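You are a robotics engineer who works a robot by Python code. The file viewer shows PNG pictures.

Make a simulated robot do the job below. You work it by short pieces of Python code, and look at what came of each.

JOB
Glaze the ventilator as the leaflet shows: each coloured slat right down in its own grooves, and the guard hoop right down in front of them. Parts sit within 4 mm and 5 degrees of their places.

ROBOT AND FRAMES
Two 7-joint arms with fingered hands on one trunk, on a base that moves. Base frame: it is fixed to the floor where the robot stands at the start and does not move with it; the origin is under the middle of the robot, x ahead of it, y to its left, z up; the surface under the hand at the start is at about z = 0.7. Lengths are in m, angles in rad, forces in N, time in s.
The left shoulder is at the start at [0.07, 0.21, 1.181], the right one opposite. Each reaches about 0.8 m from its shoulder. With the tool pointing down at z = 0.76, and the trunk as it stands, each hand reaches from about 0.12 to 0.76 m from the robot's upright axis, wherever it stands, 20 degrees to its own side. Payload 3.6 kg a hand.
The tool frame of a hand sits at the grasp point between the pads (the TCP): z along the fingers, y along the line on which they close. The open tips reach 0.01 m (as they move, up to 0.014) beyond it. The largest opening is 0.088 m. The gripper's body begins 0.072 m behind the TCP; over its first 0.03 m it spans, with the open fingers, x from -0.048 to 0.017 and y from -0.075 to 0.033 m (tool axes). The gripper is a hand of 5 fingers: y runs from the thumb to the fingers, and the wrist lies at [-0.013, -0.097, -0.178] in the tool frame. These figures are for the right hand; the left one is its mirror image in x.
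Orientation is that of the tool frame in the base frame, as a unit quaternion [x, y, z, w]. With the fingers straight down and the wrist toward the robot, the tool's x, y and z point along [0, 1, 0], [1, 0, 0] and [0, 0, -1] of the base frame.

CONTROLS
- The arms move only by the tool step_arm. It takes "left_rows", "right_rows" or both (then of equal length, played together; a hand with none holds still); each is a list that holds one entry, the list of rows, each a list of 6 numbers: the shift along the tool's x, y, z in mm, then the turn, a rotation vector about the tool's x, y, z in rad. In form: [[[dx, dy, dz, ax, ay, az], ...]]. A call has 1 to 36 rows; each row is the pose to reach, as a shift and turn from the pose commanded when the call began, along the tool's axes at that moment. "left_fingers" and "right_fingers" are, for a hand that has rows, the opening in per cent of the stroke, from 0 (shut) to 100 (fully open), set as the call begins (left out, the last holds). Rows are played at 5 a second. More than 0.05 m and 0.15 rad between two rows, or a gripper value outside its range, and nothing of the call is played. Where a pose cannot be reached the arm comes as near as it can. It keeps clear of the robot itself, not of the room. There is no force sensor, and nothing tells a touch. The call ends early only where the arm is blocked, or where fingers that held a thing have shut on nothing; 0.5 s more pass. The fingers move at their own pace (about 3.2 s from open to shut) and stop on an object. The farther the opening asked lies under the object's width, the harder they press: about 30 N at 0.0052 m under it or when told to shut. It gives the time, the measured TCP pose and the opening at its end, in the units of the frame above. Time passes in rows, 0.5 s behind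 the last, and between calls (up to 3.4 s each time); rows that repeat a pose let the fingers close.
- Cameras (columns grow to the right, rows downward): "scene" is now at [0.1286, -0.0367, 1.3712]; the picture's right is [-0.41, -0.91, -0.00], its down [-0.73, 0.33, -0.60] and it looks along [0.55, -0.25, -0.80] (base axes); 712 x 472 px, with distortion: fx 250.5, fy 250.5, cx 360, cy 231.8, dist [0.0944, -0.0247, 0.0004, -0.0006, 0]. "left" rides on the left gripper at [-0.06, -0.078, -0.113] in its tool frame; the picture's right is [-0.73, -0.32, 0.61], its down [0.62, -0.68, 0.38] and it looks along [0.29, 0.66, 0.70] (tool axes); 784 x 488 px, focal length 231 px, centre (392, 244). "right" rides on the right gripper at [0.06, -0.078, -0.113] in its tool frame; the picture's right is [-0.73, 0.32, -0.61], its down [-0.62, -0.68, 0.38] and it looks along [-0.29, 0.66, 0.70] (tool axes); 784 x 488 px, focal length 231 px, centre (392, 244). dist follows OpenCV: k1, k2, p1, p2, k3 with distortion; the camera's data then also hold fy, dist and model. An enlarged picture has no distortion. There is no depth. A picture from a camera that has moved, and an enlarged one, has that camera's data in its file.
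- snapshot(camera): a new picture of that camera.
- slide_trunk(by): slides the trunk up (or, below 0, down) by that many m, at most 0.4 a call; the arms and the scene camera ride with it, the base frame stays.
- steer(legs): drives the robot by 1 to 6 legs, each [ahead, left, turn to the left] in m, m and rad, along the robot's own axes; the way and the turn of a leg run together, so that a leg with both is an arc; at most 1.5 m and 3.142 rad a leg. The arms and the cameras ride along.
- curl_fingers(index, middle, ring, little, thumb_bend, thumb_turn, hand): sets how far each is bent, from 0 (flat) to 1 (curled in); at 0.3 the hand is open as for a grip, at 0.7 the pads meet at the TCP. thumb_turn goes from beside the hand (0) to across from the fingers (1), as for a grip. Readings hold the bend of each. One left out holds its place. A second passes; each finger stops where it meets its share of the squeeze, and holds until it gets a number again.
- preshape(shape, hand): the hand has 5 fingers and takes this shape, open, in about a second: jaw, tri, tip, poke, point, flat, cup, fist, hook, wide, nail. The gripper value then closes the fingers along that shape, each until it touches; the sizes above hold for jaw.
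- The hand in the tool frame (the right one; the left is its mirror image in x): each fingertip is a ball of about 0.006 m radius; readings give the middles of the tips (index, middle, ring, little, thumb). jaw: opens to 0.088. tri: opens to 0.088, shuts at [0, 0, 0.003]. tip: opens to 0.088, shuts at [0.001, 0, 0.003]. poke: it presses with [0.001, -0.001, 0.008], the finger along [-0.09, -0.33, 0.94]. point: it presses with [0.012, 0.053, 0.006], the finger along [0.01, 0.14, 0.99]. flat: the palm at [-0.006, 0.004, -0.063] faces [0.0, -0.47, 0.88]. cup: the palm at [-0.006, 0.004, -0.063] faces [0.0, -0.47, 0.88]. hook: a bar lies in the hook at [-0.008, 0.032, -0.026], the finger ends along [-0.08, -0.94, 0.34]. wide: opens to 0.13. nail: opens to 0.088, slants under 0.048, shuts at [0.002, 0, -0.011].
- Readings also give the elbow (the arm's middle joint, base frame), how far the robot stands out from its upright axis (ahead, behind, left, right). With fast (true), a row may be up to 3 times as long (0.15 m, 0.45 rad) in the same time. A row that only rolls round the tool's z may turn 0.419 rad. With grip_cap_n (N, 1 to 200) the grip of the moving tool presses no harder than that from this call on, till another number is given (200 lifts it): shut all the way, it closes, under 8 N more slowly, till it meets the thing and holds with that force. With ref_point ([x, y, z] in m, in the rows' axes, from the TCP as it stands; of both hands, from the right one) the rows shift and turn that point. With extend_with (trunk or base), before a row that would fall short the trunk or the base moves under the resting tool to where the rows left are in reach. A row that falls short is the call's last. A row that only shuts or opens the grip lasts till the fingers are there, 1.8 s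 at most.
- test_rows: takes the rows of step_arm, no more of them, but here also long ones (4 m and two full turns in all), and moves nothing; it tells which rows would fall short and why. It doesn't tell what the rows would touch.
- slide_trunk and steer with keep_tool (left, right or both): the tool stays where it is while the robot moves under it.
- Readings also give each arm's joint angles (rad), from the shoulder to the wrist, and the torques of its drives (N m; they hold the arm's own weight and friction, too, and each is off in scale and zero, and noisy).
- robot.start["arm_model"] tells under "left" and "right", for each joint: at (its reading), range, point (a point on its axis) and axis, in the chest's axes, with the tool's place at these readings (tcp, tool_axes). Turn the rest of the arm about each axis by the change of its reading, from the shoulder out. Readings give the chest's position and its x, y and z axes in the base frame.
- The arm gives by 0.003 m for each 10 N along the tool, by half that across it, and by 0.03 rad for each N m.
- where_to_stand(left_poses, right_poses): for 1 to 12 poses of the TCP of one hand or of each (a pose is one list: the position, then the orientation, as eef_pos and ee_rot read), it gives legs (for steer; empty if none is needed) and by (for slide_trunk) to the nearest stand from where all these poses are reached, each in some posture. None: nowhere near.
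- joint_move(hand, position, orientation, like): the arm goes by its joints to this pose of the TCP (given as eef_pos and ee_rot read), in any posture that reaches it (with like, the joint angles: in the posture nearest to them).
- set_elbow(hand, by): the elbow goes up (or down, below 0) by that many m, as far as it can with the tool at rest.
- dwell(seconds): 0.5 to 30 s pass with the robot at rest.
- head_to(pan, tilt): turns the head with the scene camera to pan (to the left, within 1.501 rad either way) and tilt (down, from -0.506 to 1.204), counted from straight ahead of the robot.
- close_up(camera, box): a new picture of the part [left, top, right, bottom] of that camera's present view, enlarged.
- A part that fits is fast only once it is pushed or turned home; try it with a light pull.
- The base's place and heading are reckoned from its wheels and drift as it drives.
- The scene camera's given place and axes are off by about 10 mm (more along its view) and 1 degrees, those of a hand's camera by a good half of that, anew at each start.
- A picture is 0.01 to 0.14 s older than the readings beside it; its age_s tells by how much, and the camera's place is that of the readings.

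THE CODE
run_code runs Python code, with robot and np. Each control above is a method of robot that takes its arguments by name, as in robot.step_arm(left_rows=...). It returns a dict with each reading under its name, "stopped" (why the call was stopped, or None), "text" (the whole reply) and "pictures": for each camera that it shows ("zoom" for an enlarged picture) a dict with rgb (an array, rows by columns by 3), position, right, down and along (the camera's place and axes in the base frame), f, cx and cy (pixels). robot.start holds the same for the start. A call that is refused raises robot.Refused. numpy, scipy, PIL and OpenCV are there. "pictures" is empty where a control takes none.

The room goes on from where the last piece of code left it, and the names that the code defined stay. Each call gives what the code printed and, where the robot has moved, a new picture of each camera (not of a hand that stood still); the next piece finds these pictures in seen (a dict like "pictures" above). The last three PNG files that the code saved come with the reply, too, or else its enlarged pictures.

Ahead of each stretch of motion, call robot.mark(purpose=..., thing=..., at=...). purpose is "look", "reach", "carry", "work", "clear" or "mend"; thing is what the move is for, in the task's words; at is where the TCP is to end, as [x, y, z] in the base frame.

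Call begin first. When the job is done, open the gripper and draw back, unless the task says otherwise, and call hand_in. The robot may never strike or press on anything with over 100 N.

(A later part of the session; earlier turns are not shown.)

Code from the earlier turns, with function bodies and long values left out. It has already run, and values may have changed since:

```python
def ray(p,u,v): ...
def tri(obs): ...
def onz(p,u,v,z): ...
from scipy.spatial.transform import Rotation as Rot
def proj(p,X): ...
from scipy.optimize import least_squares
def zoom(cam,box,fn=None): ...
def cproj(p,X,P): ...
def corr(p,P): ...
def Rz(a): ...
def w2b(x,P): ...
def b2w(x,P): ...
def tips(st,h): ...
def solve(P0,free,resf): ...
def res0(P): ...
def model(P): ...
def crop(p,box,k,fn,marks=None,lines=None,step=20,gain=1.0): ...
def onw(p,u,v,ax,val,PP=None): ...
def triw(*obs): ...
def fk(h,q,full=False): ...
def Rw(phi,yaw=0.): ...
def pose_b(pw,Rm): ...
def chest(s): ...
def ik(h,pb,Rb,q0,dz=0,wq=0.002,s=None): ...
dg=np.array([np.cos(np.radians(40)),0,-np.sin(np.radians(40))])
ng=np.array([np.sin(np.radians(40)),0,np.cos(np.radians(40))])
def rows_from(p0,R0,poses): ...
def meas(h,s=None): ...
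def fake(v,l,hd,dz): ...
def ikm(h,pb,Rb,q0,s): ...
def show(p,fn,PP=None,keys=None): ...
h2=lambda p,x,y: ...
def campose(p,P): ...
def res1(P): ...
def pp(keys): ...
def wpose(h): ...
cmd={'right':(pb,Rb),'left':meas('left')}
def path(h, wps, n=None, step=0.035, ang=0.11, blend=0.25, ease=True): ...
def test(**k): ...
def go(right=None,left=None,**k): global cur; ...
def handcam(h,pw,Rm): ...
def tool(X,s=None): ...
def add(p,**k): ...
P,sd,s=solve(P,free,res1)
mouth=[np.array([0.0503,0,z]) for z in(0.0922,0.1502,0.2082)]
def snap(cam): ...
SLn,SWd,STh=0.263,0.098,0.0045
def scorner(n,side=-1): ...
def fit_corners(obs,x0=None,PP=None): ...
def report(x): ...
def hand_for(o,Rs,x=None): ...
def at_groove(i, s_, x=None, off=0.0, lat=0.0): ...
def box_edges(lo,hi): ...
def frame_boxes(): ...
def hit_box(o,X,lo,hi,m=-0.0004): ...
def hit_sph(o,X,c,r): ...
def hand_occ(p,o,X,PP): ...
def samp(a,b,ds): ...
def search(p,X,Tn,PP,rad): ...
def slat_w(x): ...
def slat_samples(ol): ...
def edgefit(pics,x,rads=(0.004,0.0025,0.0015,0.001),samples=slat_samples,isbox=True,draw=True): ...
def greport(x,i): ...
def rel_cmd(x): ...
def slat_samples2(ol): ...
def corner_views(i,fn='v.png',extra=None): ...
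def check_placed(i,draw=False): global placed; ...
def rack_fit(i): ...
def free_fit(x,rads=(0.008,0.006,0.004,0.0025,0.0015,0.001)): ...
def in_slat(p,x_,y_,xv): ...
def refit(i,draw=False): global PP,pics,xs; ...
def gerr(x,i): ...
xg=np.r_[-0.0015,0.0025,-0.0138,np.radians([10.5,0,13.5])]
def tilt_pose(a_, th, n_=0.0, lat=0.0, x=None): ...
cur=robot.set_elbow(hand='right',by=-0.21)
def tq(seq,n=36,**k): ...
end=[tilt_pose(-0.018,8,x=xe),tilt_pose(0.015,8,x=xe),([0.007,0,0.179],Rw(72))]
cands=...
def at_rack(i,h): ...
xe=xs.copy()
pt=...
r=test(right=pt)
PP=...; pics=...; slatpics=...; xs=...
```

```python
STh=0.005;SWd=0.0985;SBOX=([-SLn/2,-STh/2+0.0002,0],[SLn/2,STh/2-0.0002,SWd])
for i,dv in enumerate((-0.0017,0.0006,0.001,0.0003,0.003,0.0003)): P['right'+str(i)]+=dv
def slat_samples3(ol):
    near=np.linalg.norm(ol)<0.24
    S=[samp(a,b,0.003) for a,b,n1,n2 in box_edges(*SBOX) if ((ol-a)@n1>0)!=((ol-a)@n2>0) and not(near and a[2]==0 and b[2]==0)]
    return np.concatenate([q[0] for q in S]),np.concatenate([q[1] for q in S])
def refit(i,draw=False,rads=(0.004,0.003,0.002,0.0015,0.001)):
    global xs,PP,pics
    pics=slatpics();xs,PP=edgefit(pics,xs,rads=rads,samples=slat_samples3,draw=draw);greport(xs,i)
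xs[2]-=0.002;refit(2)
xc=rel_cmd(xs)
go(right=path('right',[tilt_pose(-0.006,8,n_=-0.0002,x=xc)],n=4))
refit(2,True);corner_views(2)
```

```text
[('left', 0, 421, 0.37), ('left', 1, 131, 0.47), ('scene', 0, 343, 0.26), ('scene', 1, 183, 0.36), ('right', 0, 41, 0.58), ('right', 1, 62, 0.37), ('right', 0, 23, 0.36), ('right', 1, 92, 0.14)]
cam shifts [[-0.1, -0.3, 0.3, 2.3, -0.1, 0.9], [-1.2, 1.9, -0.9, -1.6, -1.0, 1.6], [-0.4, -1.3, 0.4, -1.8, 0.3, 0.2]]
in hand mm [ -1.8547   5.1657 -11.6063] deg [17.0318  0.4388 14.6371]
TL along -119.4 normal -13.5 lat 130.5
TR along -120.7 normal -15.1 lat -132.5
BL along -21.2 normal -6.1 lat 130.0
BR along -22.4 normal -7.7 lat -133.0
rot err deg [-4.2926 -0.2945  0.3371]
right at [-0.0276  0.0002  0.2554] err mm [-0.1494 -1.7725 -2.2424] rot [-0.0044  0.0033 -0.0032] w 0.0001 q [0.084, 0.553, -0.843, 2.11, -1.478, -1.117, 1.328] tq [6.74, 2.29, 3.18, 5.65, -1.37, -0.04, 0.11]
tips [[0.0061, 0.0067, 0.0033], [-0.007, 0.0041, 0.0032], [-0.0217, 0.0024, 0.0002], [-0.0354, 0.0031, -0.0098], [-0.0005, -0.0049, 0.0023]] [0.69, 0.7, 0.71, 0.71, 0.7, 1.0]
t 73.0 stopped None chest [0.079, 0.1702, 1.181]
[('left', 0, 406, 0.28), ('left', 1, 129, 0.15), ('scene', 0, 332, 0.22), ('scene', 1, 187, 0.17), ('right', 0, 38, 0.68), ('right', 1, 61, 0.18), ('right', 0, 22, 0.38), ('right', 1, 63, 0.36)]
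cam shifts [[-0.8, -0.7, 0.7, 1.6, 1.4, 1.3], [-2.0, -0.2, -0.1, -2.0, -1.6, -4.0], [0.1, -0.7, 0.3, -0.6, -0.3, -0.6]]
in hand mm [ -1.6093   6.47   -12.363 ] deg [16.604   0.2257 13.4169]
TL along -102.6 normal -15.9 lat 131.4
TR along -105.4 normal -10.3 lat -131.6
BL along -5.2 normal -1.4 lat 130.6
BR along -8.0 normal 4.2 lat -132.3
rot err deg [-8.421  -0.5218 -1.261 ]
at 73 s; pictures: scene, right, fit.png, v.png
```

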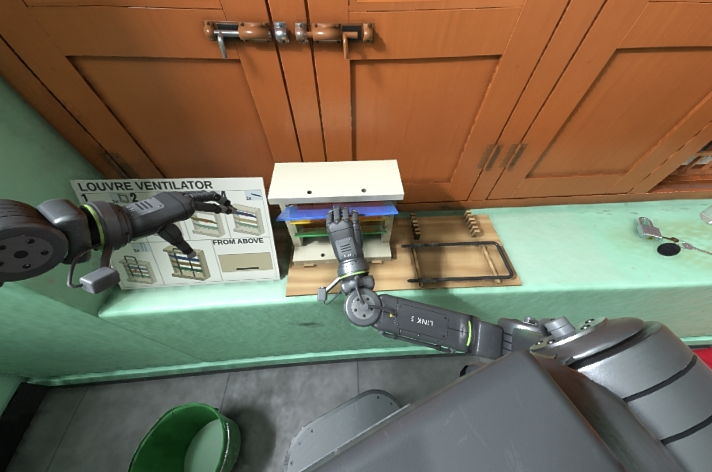

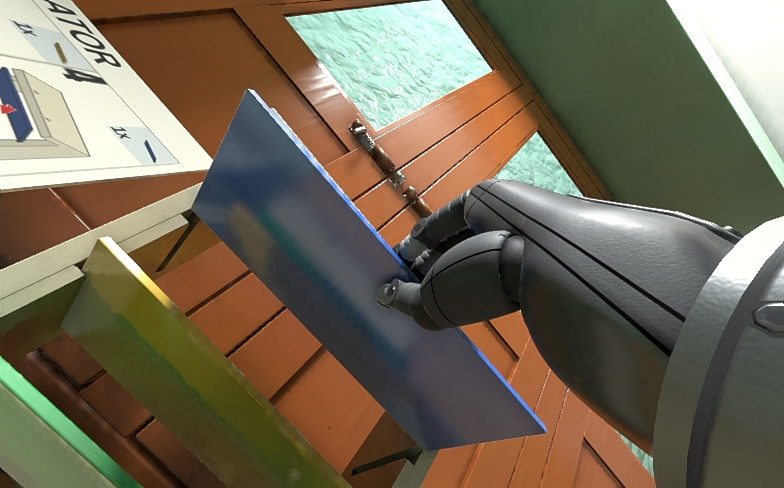

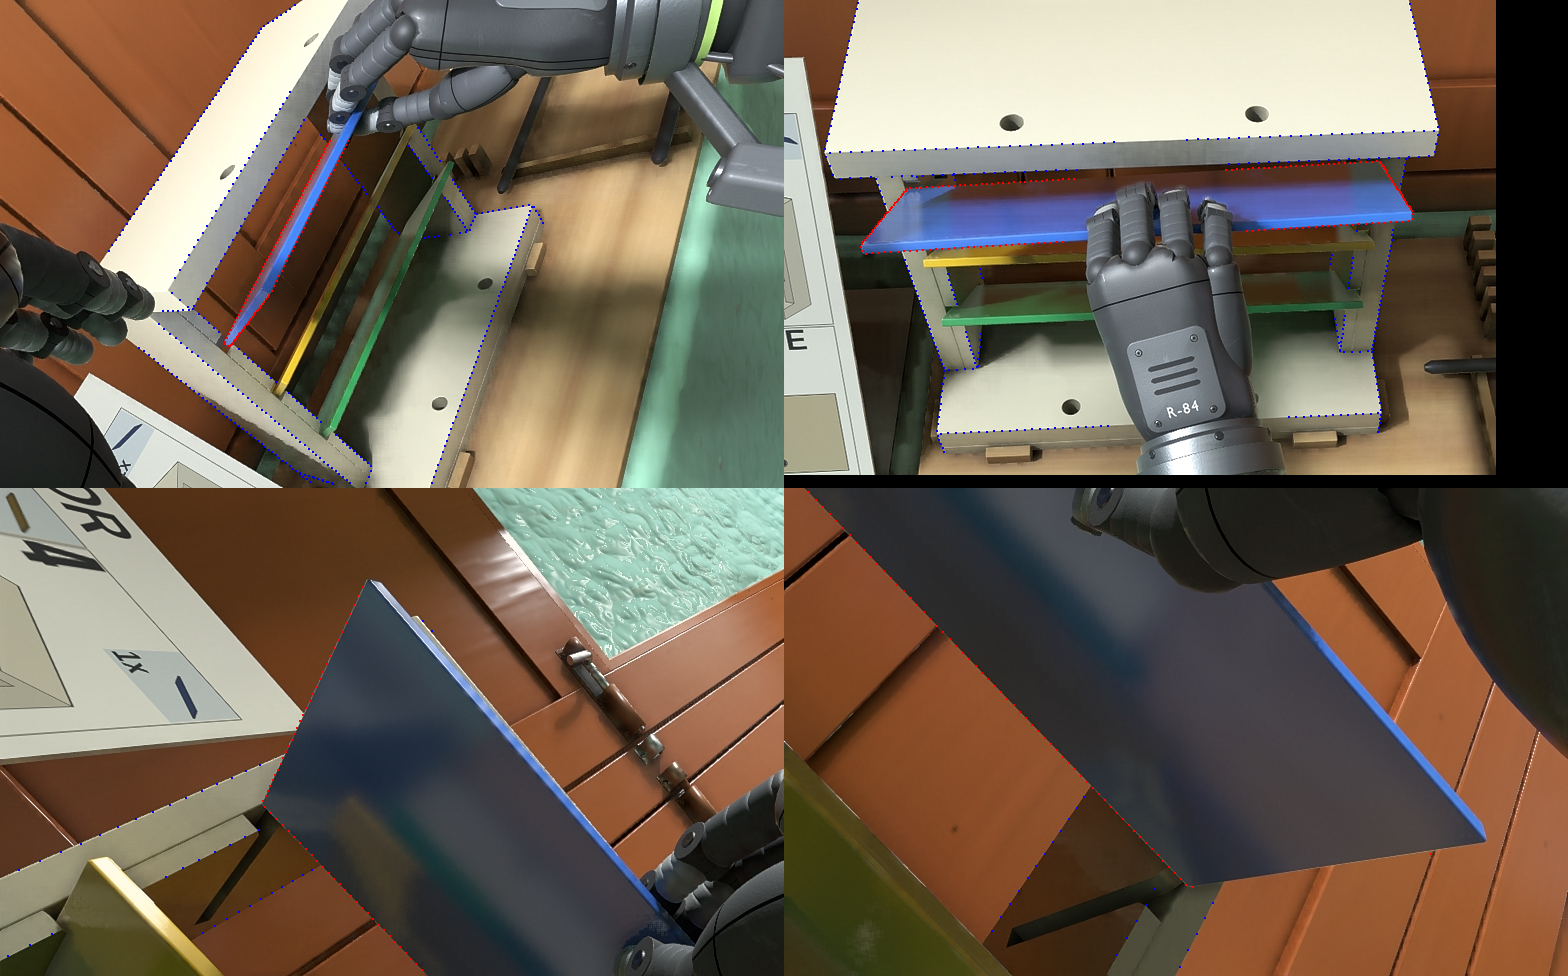

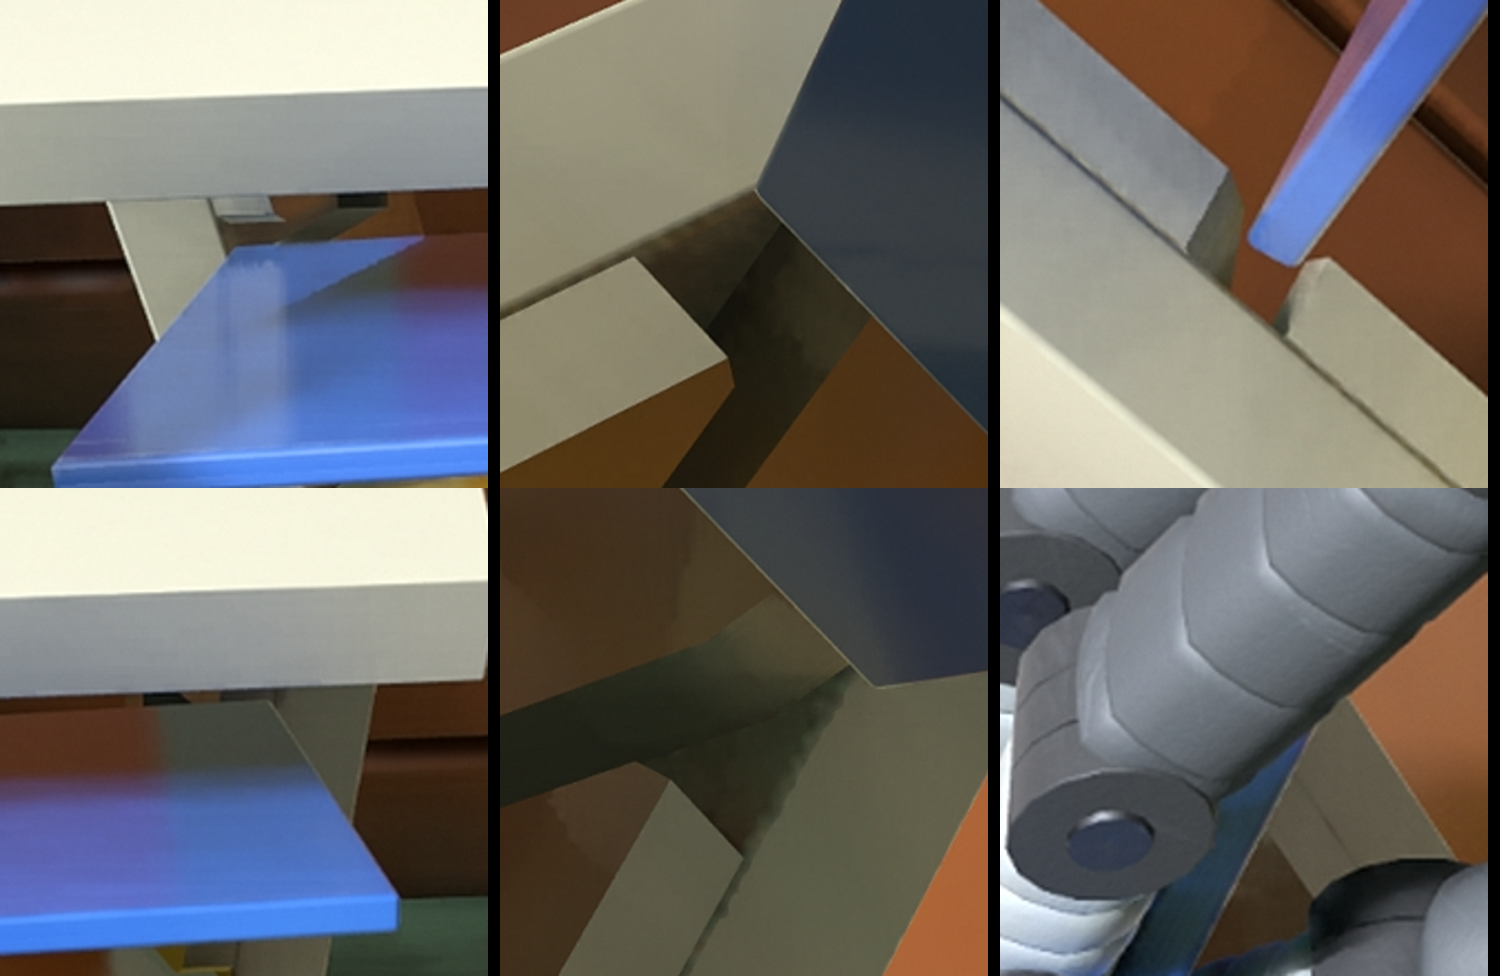

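```python
xc=rel_cmd(xs)
go(right=[pose_b(*tilt_pose(-0.0065,8,n_=-0.0002,x=xc)),pose_b(*tilt_pose(-0.0045,8,n_=-0.0002,x=xc))])
refit(2);corner_views(2)
```

```text
right at [-0.0264  0.0014  0.2557] err mm [ 0.1417 -0.7561  0.0065] rot [0.0005 0.0004 0.0026] w 0.0 q [0.084, 0.545, -0.84, 2.1, -1.484, -1.122, 1.356] tq [6.44, 2.29, 3.45, 6.03, -1.22, 0.03, 0.04]
tips [[0.0061, 0.0067, 0.0033], [-0.007, 0.0041, 0.0032], [-0.023, 0.0022, -0.0001], [-0.0354, 0.0031, -0.0098], [-0.0005, -0.0049, 0.0023]] [0.69, 0.7, 0.71, 0.71, 0.7, 1.0]
t 73.9 stopped None chest [0.079, 0.1701, 1.181]
[('left', 0, 406, 0.27), ('left', 1, 130, 0.13), ('scene', 0, 331, 0.22), ('scene', 1, 186, 0.2), ('right', 0, 40, 0.58), ('right', 1, 61, 0.24), ('right', 0, 34, 0.34), ('right', 1, 93, 0.21)]
cam shifts [[-0.8, -0.6, 0.9, 1.8, 1.6, 1.2], [-0.9, 1.2, -0.4, 1.6, 0.8, -0.1], [-0.1, -0.8, 0.4, -0.8, -0.1, -0.6]]
in hand mm [ -1.7056   4.2432 -11.6053] deg [16.7607  0.1359 13.37  ]
TL along -102.4 normal -13.6 lat 131.8
TR along -100.9 normal -13.6 lat -131.2
BL along -4.9 normal 0.1 lat 132.3
BR along -3.4 normal 0.2 lat -130.7
rot err deg [-8.0308  0.3164  0.0121]
at 74 s; pictures: scene, right, v.png
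```

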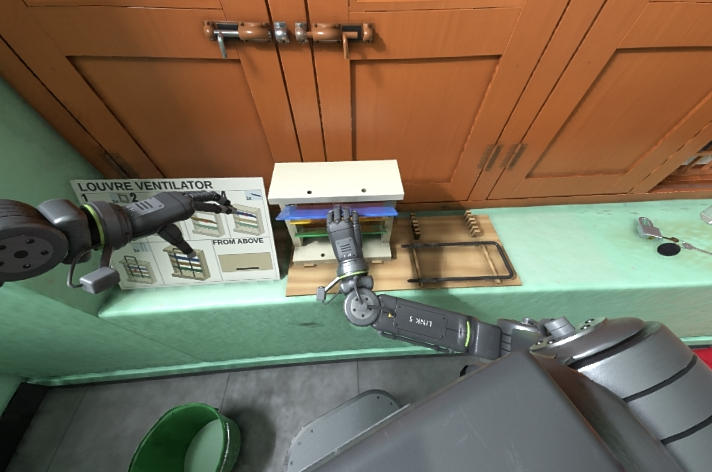

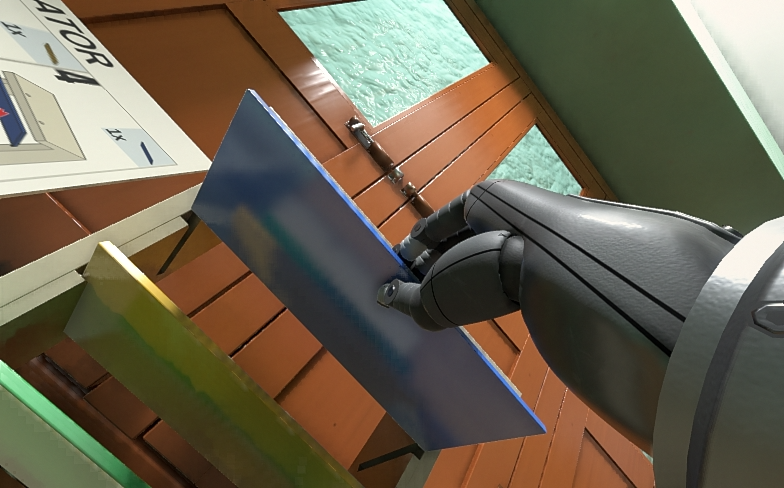

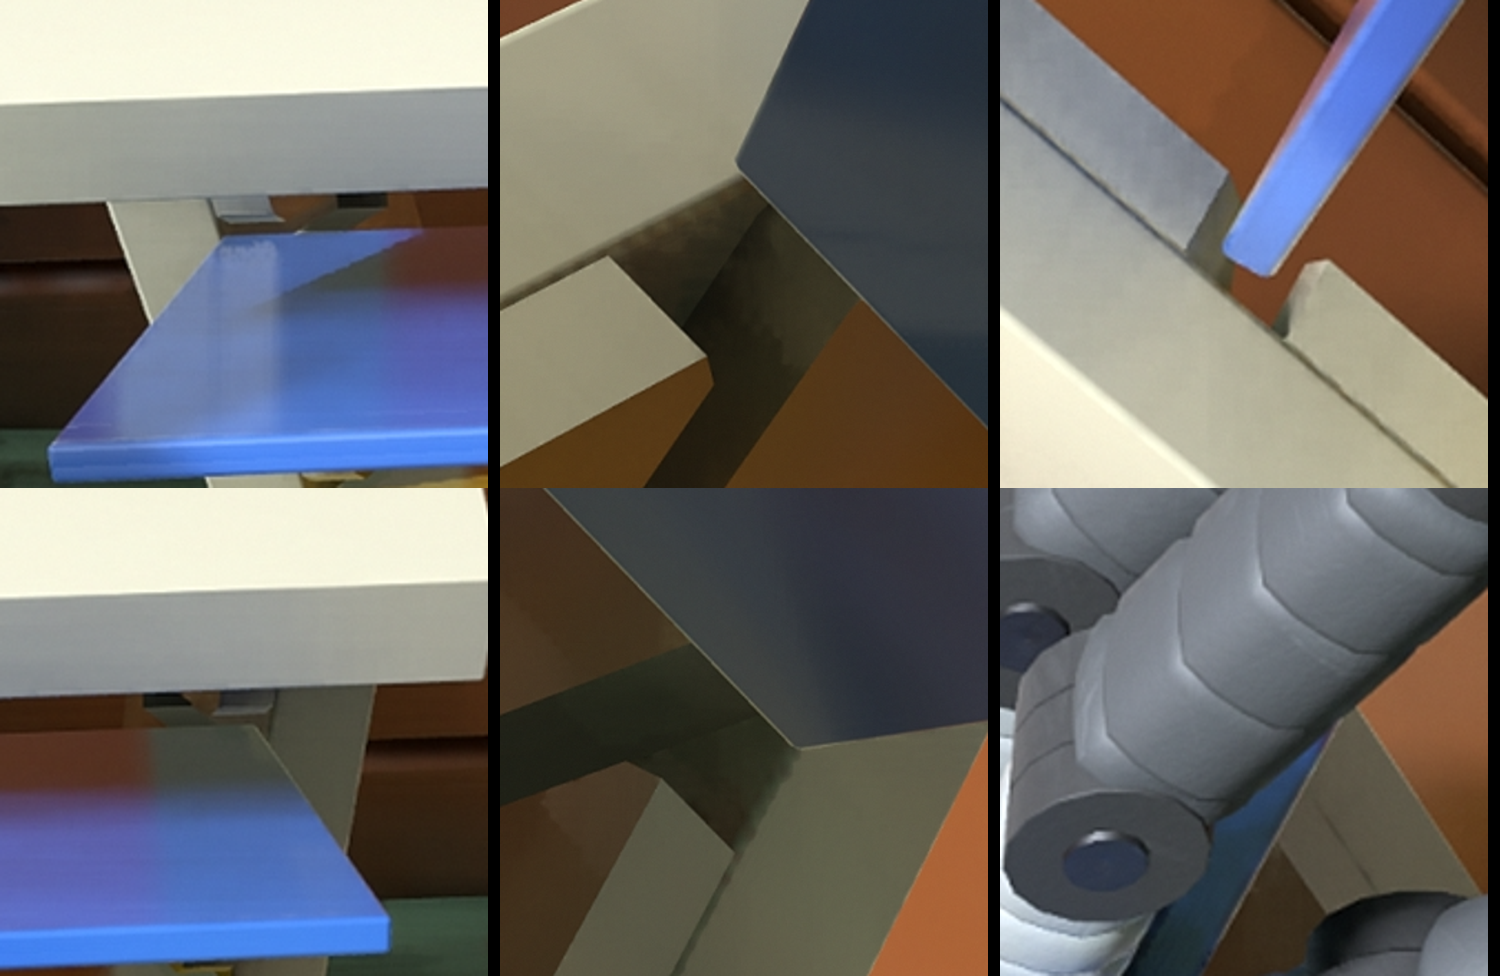

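```python
xc=0.35*xc+0.65*rel_cmd(xs)
go(right=[pose_b(*tilt_pose(a_,th,n_=n_,x=xc)) for a_,th,n_ in((-0.002,8,-0.0003),(0.001,7.9,-0.0003),(0.004,7.7,-0.0003),(0.007,7.5,-0.0002),(0.010,7.3,0),(0.013,7.1,0.0001),(0.0155,7,0.0002))])
refit(2);corner_views(2)
H1=zoom('left',[430,105,520,185]);H1['id']='tleft';crop(H1,(0,0,784,488),2,'b.png',step=50,gain=1.3)
H2=zoom('scene',[305,180,380,235]);H2['id']='tscene';crop(H2,(0,0,712,475),2,'c.png',step=50)
```

```text
right at [-0.0119  0.0019  0.2435] err mm [-1.4149 -0.0441 -0.9274] rot [ 0.0002  0.0006 -0.0059] w 0.0 q [0.101, 0.532, -0.826, 2.044, -1.464, -1.11, 1.384] tq [7.17, 1.83, 4.03, 4.87, -0.91, -0.06, 0.1]
tips [[0.0063, 0.0081, 0.0027], [-0.007, 0.0041, 0.0032], [-0.0224, 0.0017, 0.0002], [-0.0354, 0.0031, -0.0098], [-0.0005, -0.0049, 0.0023]] [0.69, 0.71, 0.71, 0.71, 0.7, 1.0]
t 75.7 stopped None chest [0.0798, 0.1699, 1.1817]
[('left', 0, 388, 0.26), ('left', 1, 112, 0.34), ('scene', 0, 342, 0.23), ('scene', 1, 171, 0.32), ('right', 0, 88, 0.41), ('right', 1, 50, 0.21), ('right', 0, 28, 0.27), ('right', 1, 95, 0.2)]
cam shifts [[-1.2, -0.2, 0.7, 3.0, 2.6, 1.7], [-1.1, 0.7, -1.2, -2.2, 5.6, 0.8], [-0.4, -0.7, 0.1, -1.1, 0.3, 0.5]]
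in hand mm [ -1.3464   6.2121 -13.3119] deg [18.6024 -3.6029 13.8863]
TL along -76.1 normal -8.4 lat 132.8
TR along -94.0 normal -16.5 lat -129.5
BL along 21.7 normal 1.1 lat 125.8
BR along 3.8 normal -7.0 lat -136.5
rot err deg [-5.5838 -4.0031  1.5864]
at 76 s; pictures: scene, right, v.png, b.png, c.png
```

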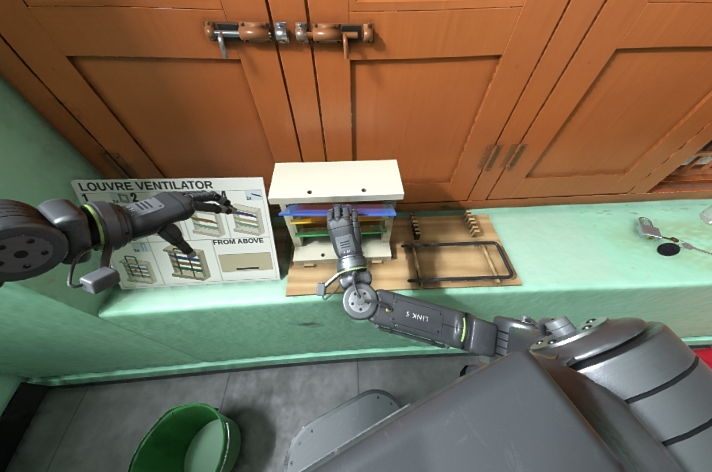

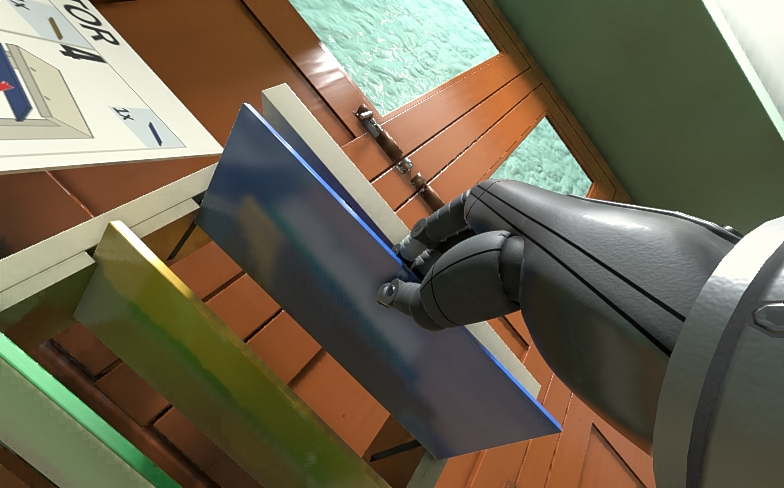

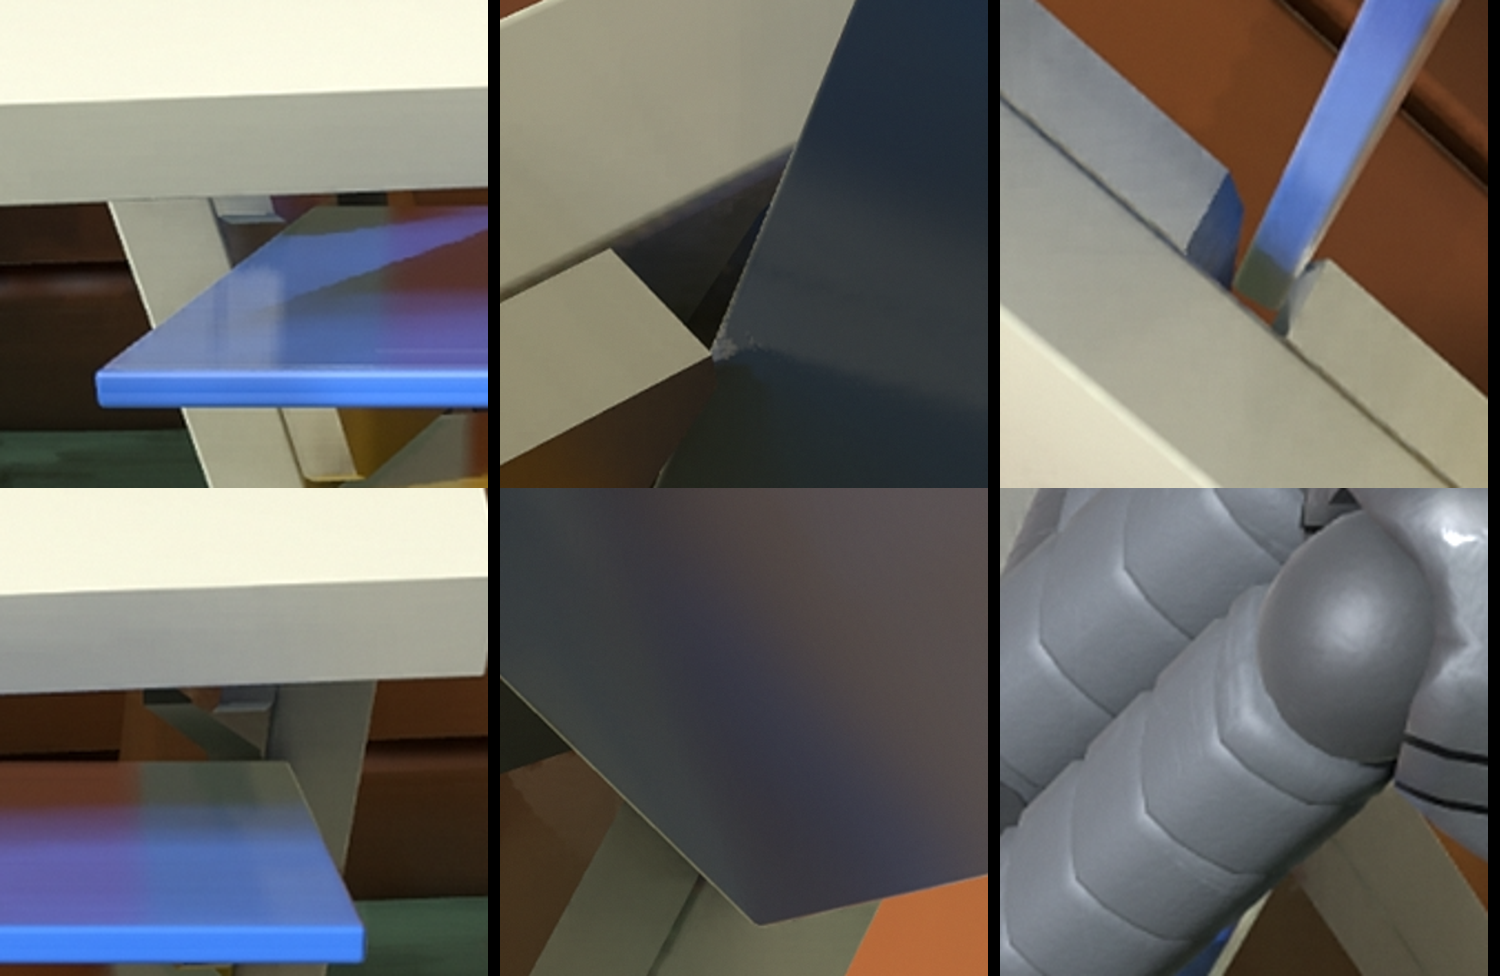

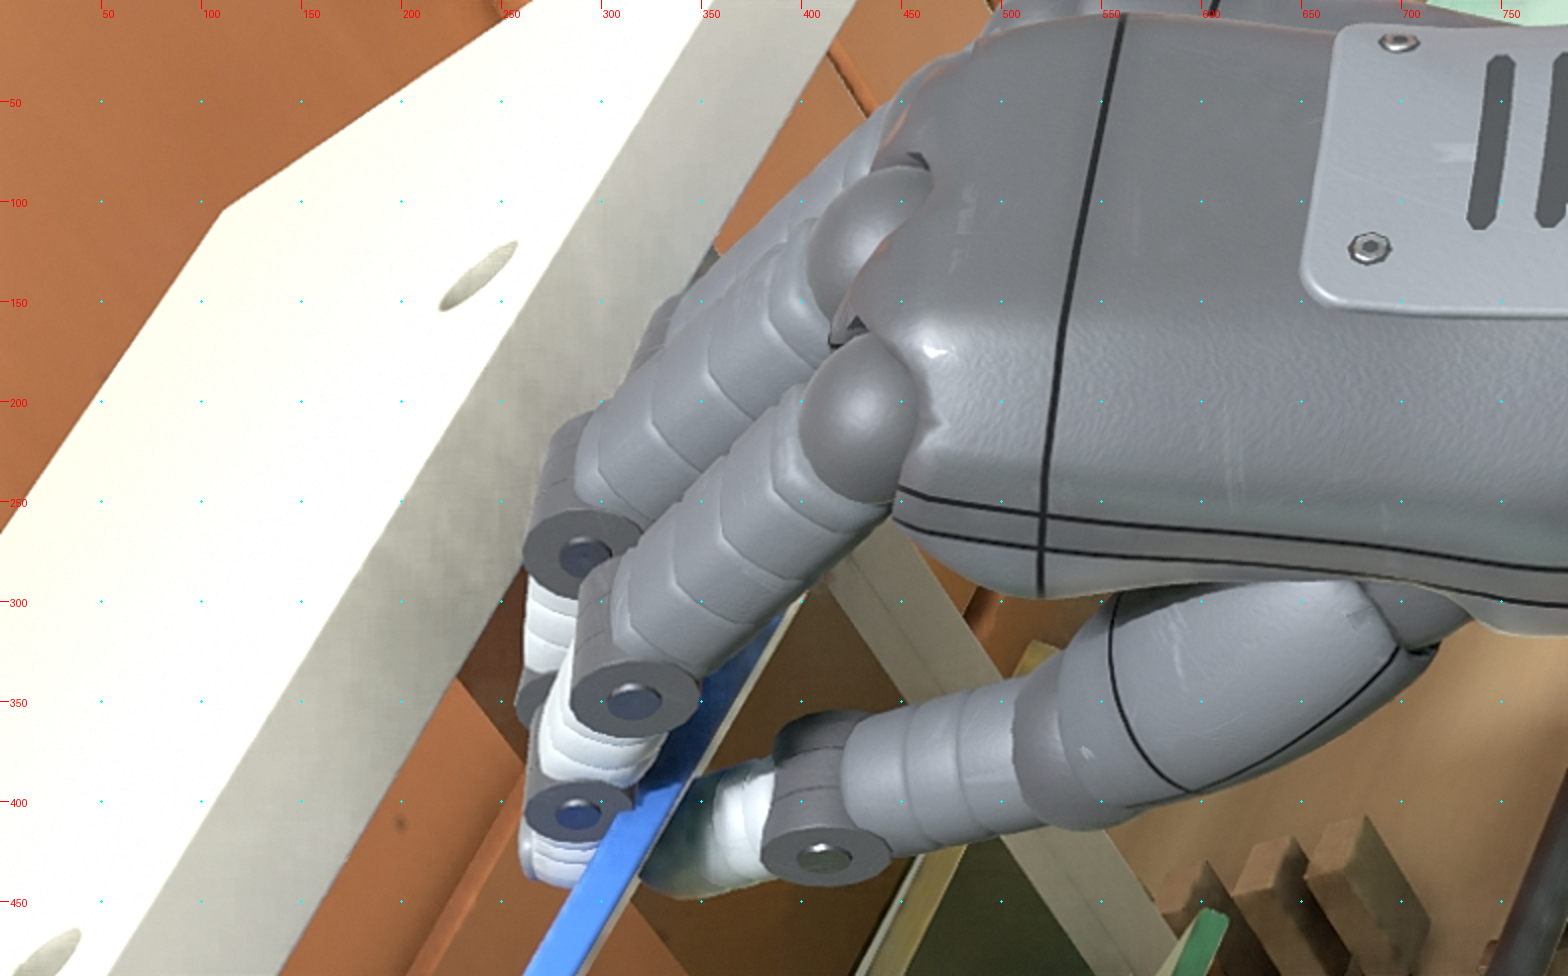

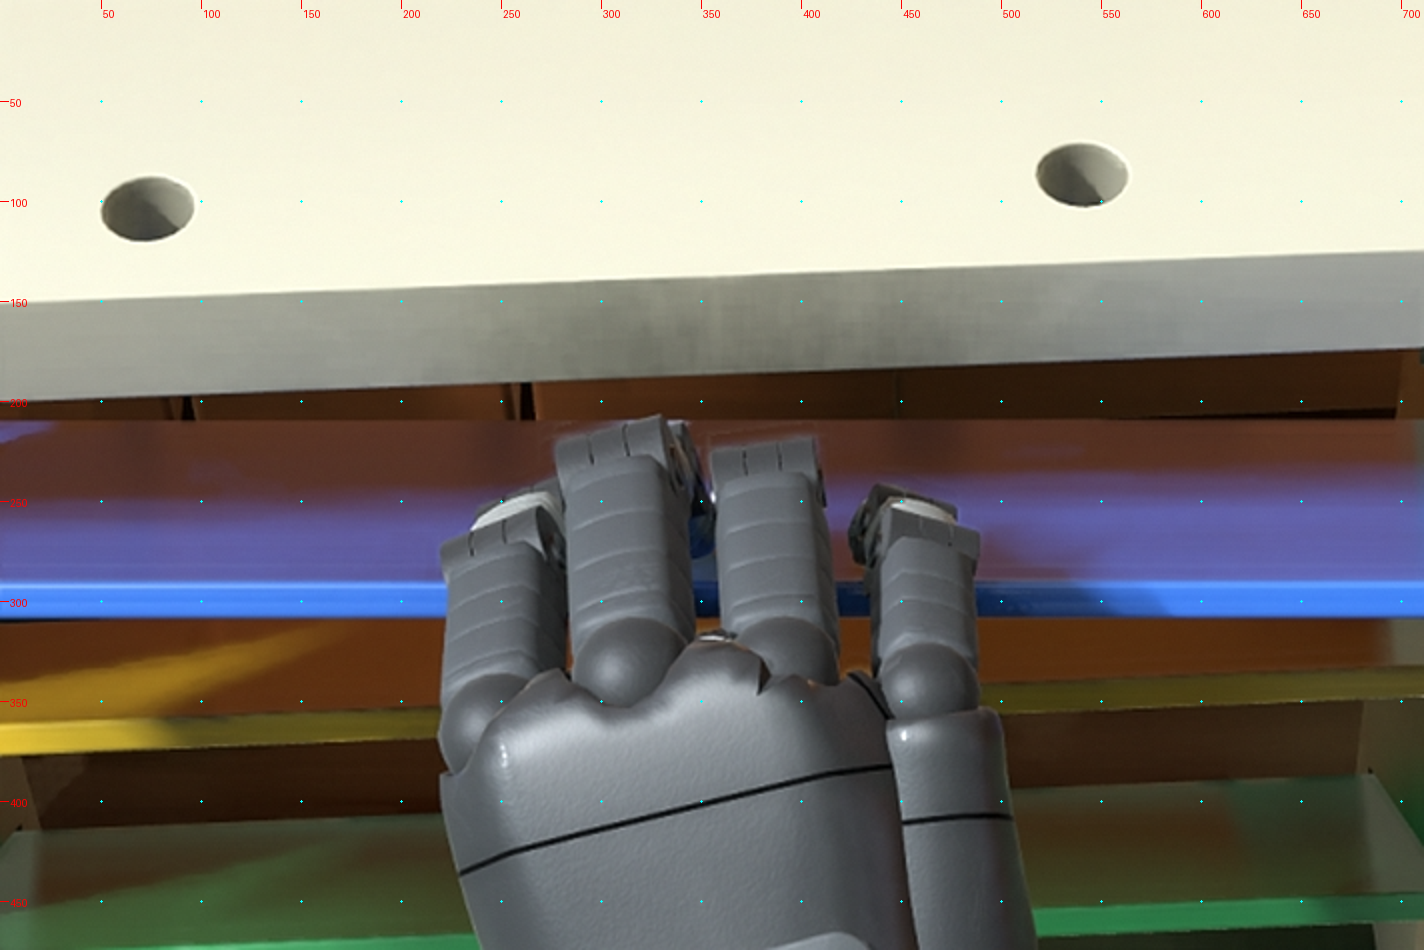

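```python
xc=rel_cmd(xs)
robot.mark(purpose='mend',thing='blue slat',at=pose_b(*tilt_pose(-0.0065,7,x=xc))[0].tolist())
go(right=path('right',[tilt_pose(-0.0065,7,n_=0.,x=xc)],n=6))
refit(2,rads=(0.006,0.004,0.003,0.002,0.0015,0.001));corner_views(2)
```

```text
right at [-0.0245 -0.0006  0.2565] err mm [ 0.2047 -1.9185 -0.9315] rot [0.001  0.0014 0.0004] w 0.0 q [0.093, 0.604, -0.846, 2.114, -1.473, -1.086, 1.431] tq [7.14, 2.8, 3.51, 5.6, -1.35, -0.04, 0.07]
tips [[0.0056, 0.0081, 0.0036], [-0.007, 0.0041, 0.0032], [-0.0232, 0.0024, -0.0003], [-0.0354, 0.0031, -0.0098], [-0.0005, -0.0049, 0.0023]] [0.69, 0.71, 0.71, 0.71, 0.7, 1.0]
t 77.3 stopped None chest [0.0803, 0.1696, 1.1795]
[('left', 0, 411, 0.28), ('left', 1, 132, 0.18), ('scene', 0, 329, 0.25), ('scene', 1, 182, 0.24), ('right', 0, 35, 0.58), ('right', 1, 60, 0.28), ('right', 0, 33, 0.44), ('right', 1, 93, 0.2)]
cam shifts [[-1.6, 0.2, 0.7, 4.2, 4.1, 2.8], [-0.1, 1.8, -0.7, 0.3, 1.5, -0.7], [-1.7, -0.0, -0.2, -0.8, 2.0, 2.2]]
in hand mm [  0.0206   5.6458 -12.8626] deg [17.9517 -1.8693 14.3744]
TL along -107.4 normal -12.1 lat 130.8
TR along -97.5 normal -11.1 lat -132.0
BL along -9.7 normal 0.5 lat 134.5
BR along 0.2 normal 1.6 lat -128.3
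rot err deg [-7.3757  2.1668 -0.0816]
at 77 s; pictures: scene, right, v.png
```

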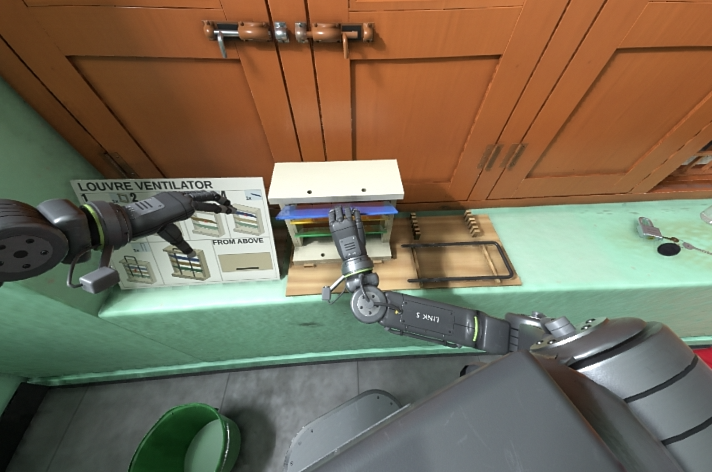

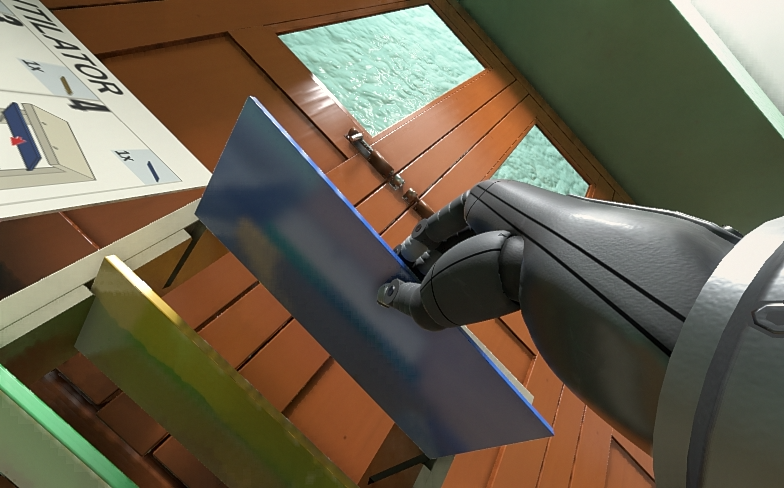

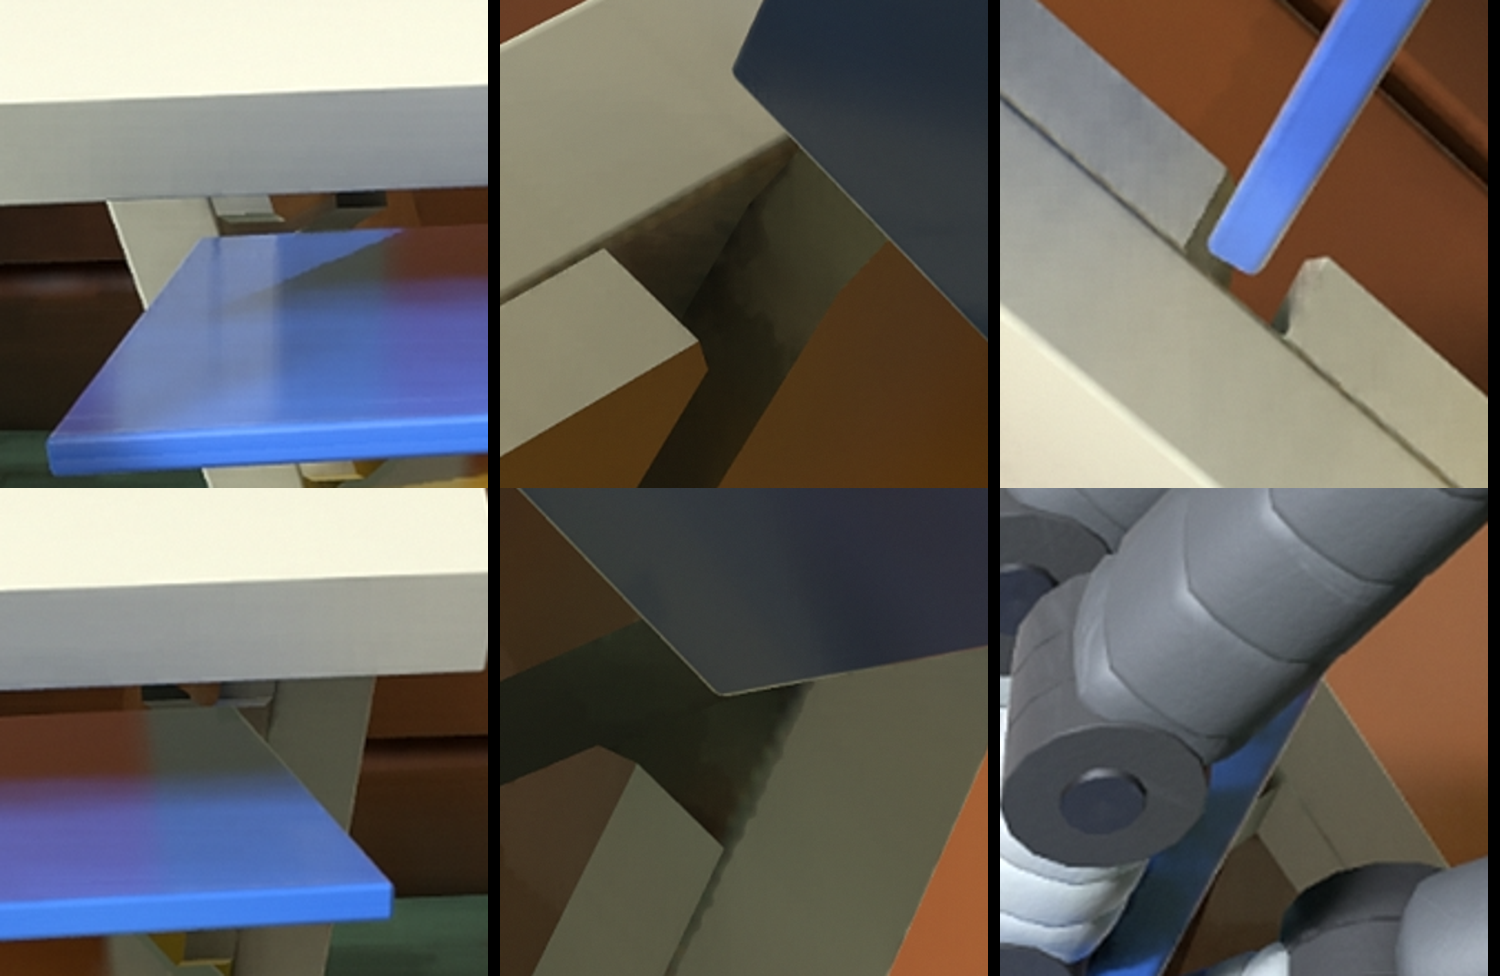

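```python
Pboard=dict(P)
def reframe(PP):
    # carry the scene camera's fitted shift over to the frame's place
    p=[q for q in pics if q['cam']=='scene'][0];Q=dict(P)
    for i,v in enumerate((-0.0001,-0.0008,0.0004,-0.0008,-0.0001,-0.0007)): Q['tscene'+str(i)]=v
    X=np.array([e[0] for bx in frame_boxes() for e in box_edges(*bx)]+[e[1] for bx in frame_boxes() for e in box_edges(*bx)]);uv=cproj(p,w2b(X,P),PP)
    def f(z):
        Q.update(ox=z[0],oy=z[1],yaw=z[2]);return (cproj(p,w2b(X,Q),Q)-uv).ravel()
    z=least_squares(f,[P['ox'],P['oy'],P['yaw']],x_scale=0.01).x
    P.update(ox=z[0],oy=z[1],yaw=z[2]);print('frame moved',b2w([z[0],z[1],P['z0']],Pboard)*1000,np.degrees(z[2]-Pboard['yaw']))
reframe(PP);refit(2)
def tilt_pose(a_,th,n_=0.,lat=0.,x=None,yw=0.):
    Rs=Rot.from_rotvec(np.radians(yw)*ng).as_matrix()@Rw(50+th);lead=mouth[2]+a_*dg+n_*ng+[0,lat,0]
    return hand_for(lead-Rs[:,2]*SWd,Rs,x)
xc=rel_cmd(xs)
go(right=path('right',[tilt_pose(-0.001,7,n_=-0.0002,lat=-0.0005,x=xc,yw=1.5)],n=3))
refit(2);corner_views(2)
```

```text
frame moved [ 0.6954 -0.2605  0.    ] 0.2062286035292693
[('left', 0, 412, 0.28), ('left', 1, 132, 0.2), ('scene', 0, 329, 0.25), ('scene', 1, 182, 0.21), ('right', 0, 35, 0.61), ('right', 1, 60, 0.29), ('right', 0, 33, 0.33), ('right', 1, 93, 0.18)]
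cam shifts [[-0.9, -0.6, 0.9, 1.9, 1.8, 1.2], [-0.1, 2.4, -0.1, 1.8, 0.0, 0.6], [-0.3, -0.7, 0.3, -0.7, 0.1, -0.5]]
in hand mm [ -0.3844   5.7071 -12.1974] deg [17.9328 -1.6978 14.2898]
TL along -107.3 normal -12.1 lat 130.9
TR along -97.5 normal -11.1 lat -132.0
BL along -9.7 normal 0.5 lat 134.6
BR along 0.2 normal 1.5 lat -128.3
rot err deg [-7.3803  2.1495 -0.0792]
right at [-0.0234 -0.0015  0.2551] err mm [-0.3742 -0.603   0.5444] rot [ 0.0042 -0.0007 -0.0035] w 0.0 q [0.089, 0.6, -0.84, 2.11, -1.464, -1.093, 1.422] tq [6.35, 2.03, 3.8, 5.47, -1.37, -0.16, 0.11]
tips [[0.0056, 0.0081, 0.0036], [-0.0088, 0.0042, 0.003], [-0.0221, 0.0022, 0.0006], [-0.0354, 0.0031, -0.0098], [-0.0005, -0.0049, 0.0023]] [0.69, 0.71, 0.71, 0.71, 0.7, 1.0]
t 78.4 stopped None chest [0.0804, 0.1696, 1.1795]
[('left', 0, 411, 0.28), ('left', 1, 133, 0.52), ('scene', 0, 333, 0.24), ('scene', 1, 180, 0.26), ('right', 0, 46, 0.6), ('right', 1, 60, 0.37), ('right', 0, 33, 0.24), ('right', 1, 91, 0.15)]
cam shifts [[-0.8, -0.5, 0.8, 2.2, 1.4, 1.5], [-0.3, 1.0, -1.2, 2.4, 0.1, -1.3], [-0.3, -0.9, 0.4, -0.9, 0.2, -0.4]]
in hand mm [ -1.8732   4.9555 -11.7878] deg [17.9495 -1.593  14.2688]
TL along -103.0 normal -11.1 lat 128.2
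TR along -95.9 normal -12.1 lat -134.8
BL along -5.2 normal 1.1 lat 130.7
BR along 1.8 normal 0.1 lat -132.2
rot err deg [-7.0943  1.522   0.325 ]
at 78 s; pictures: scene, right, v.png
```

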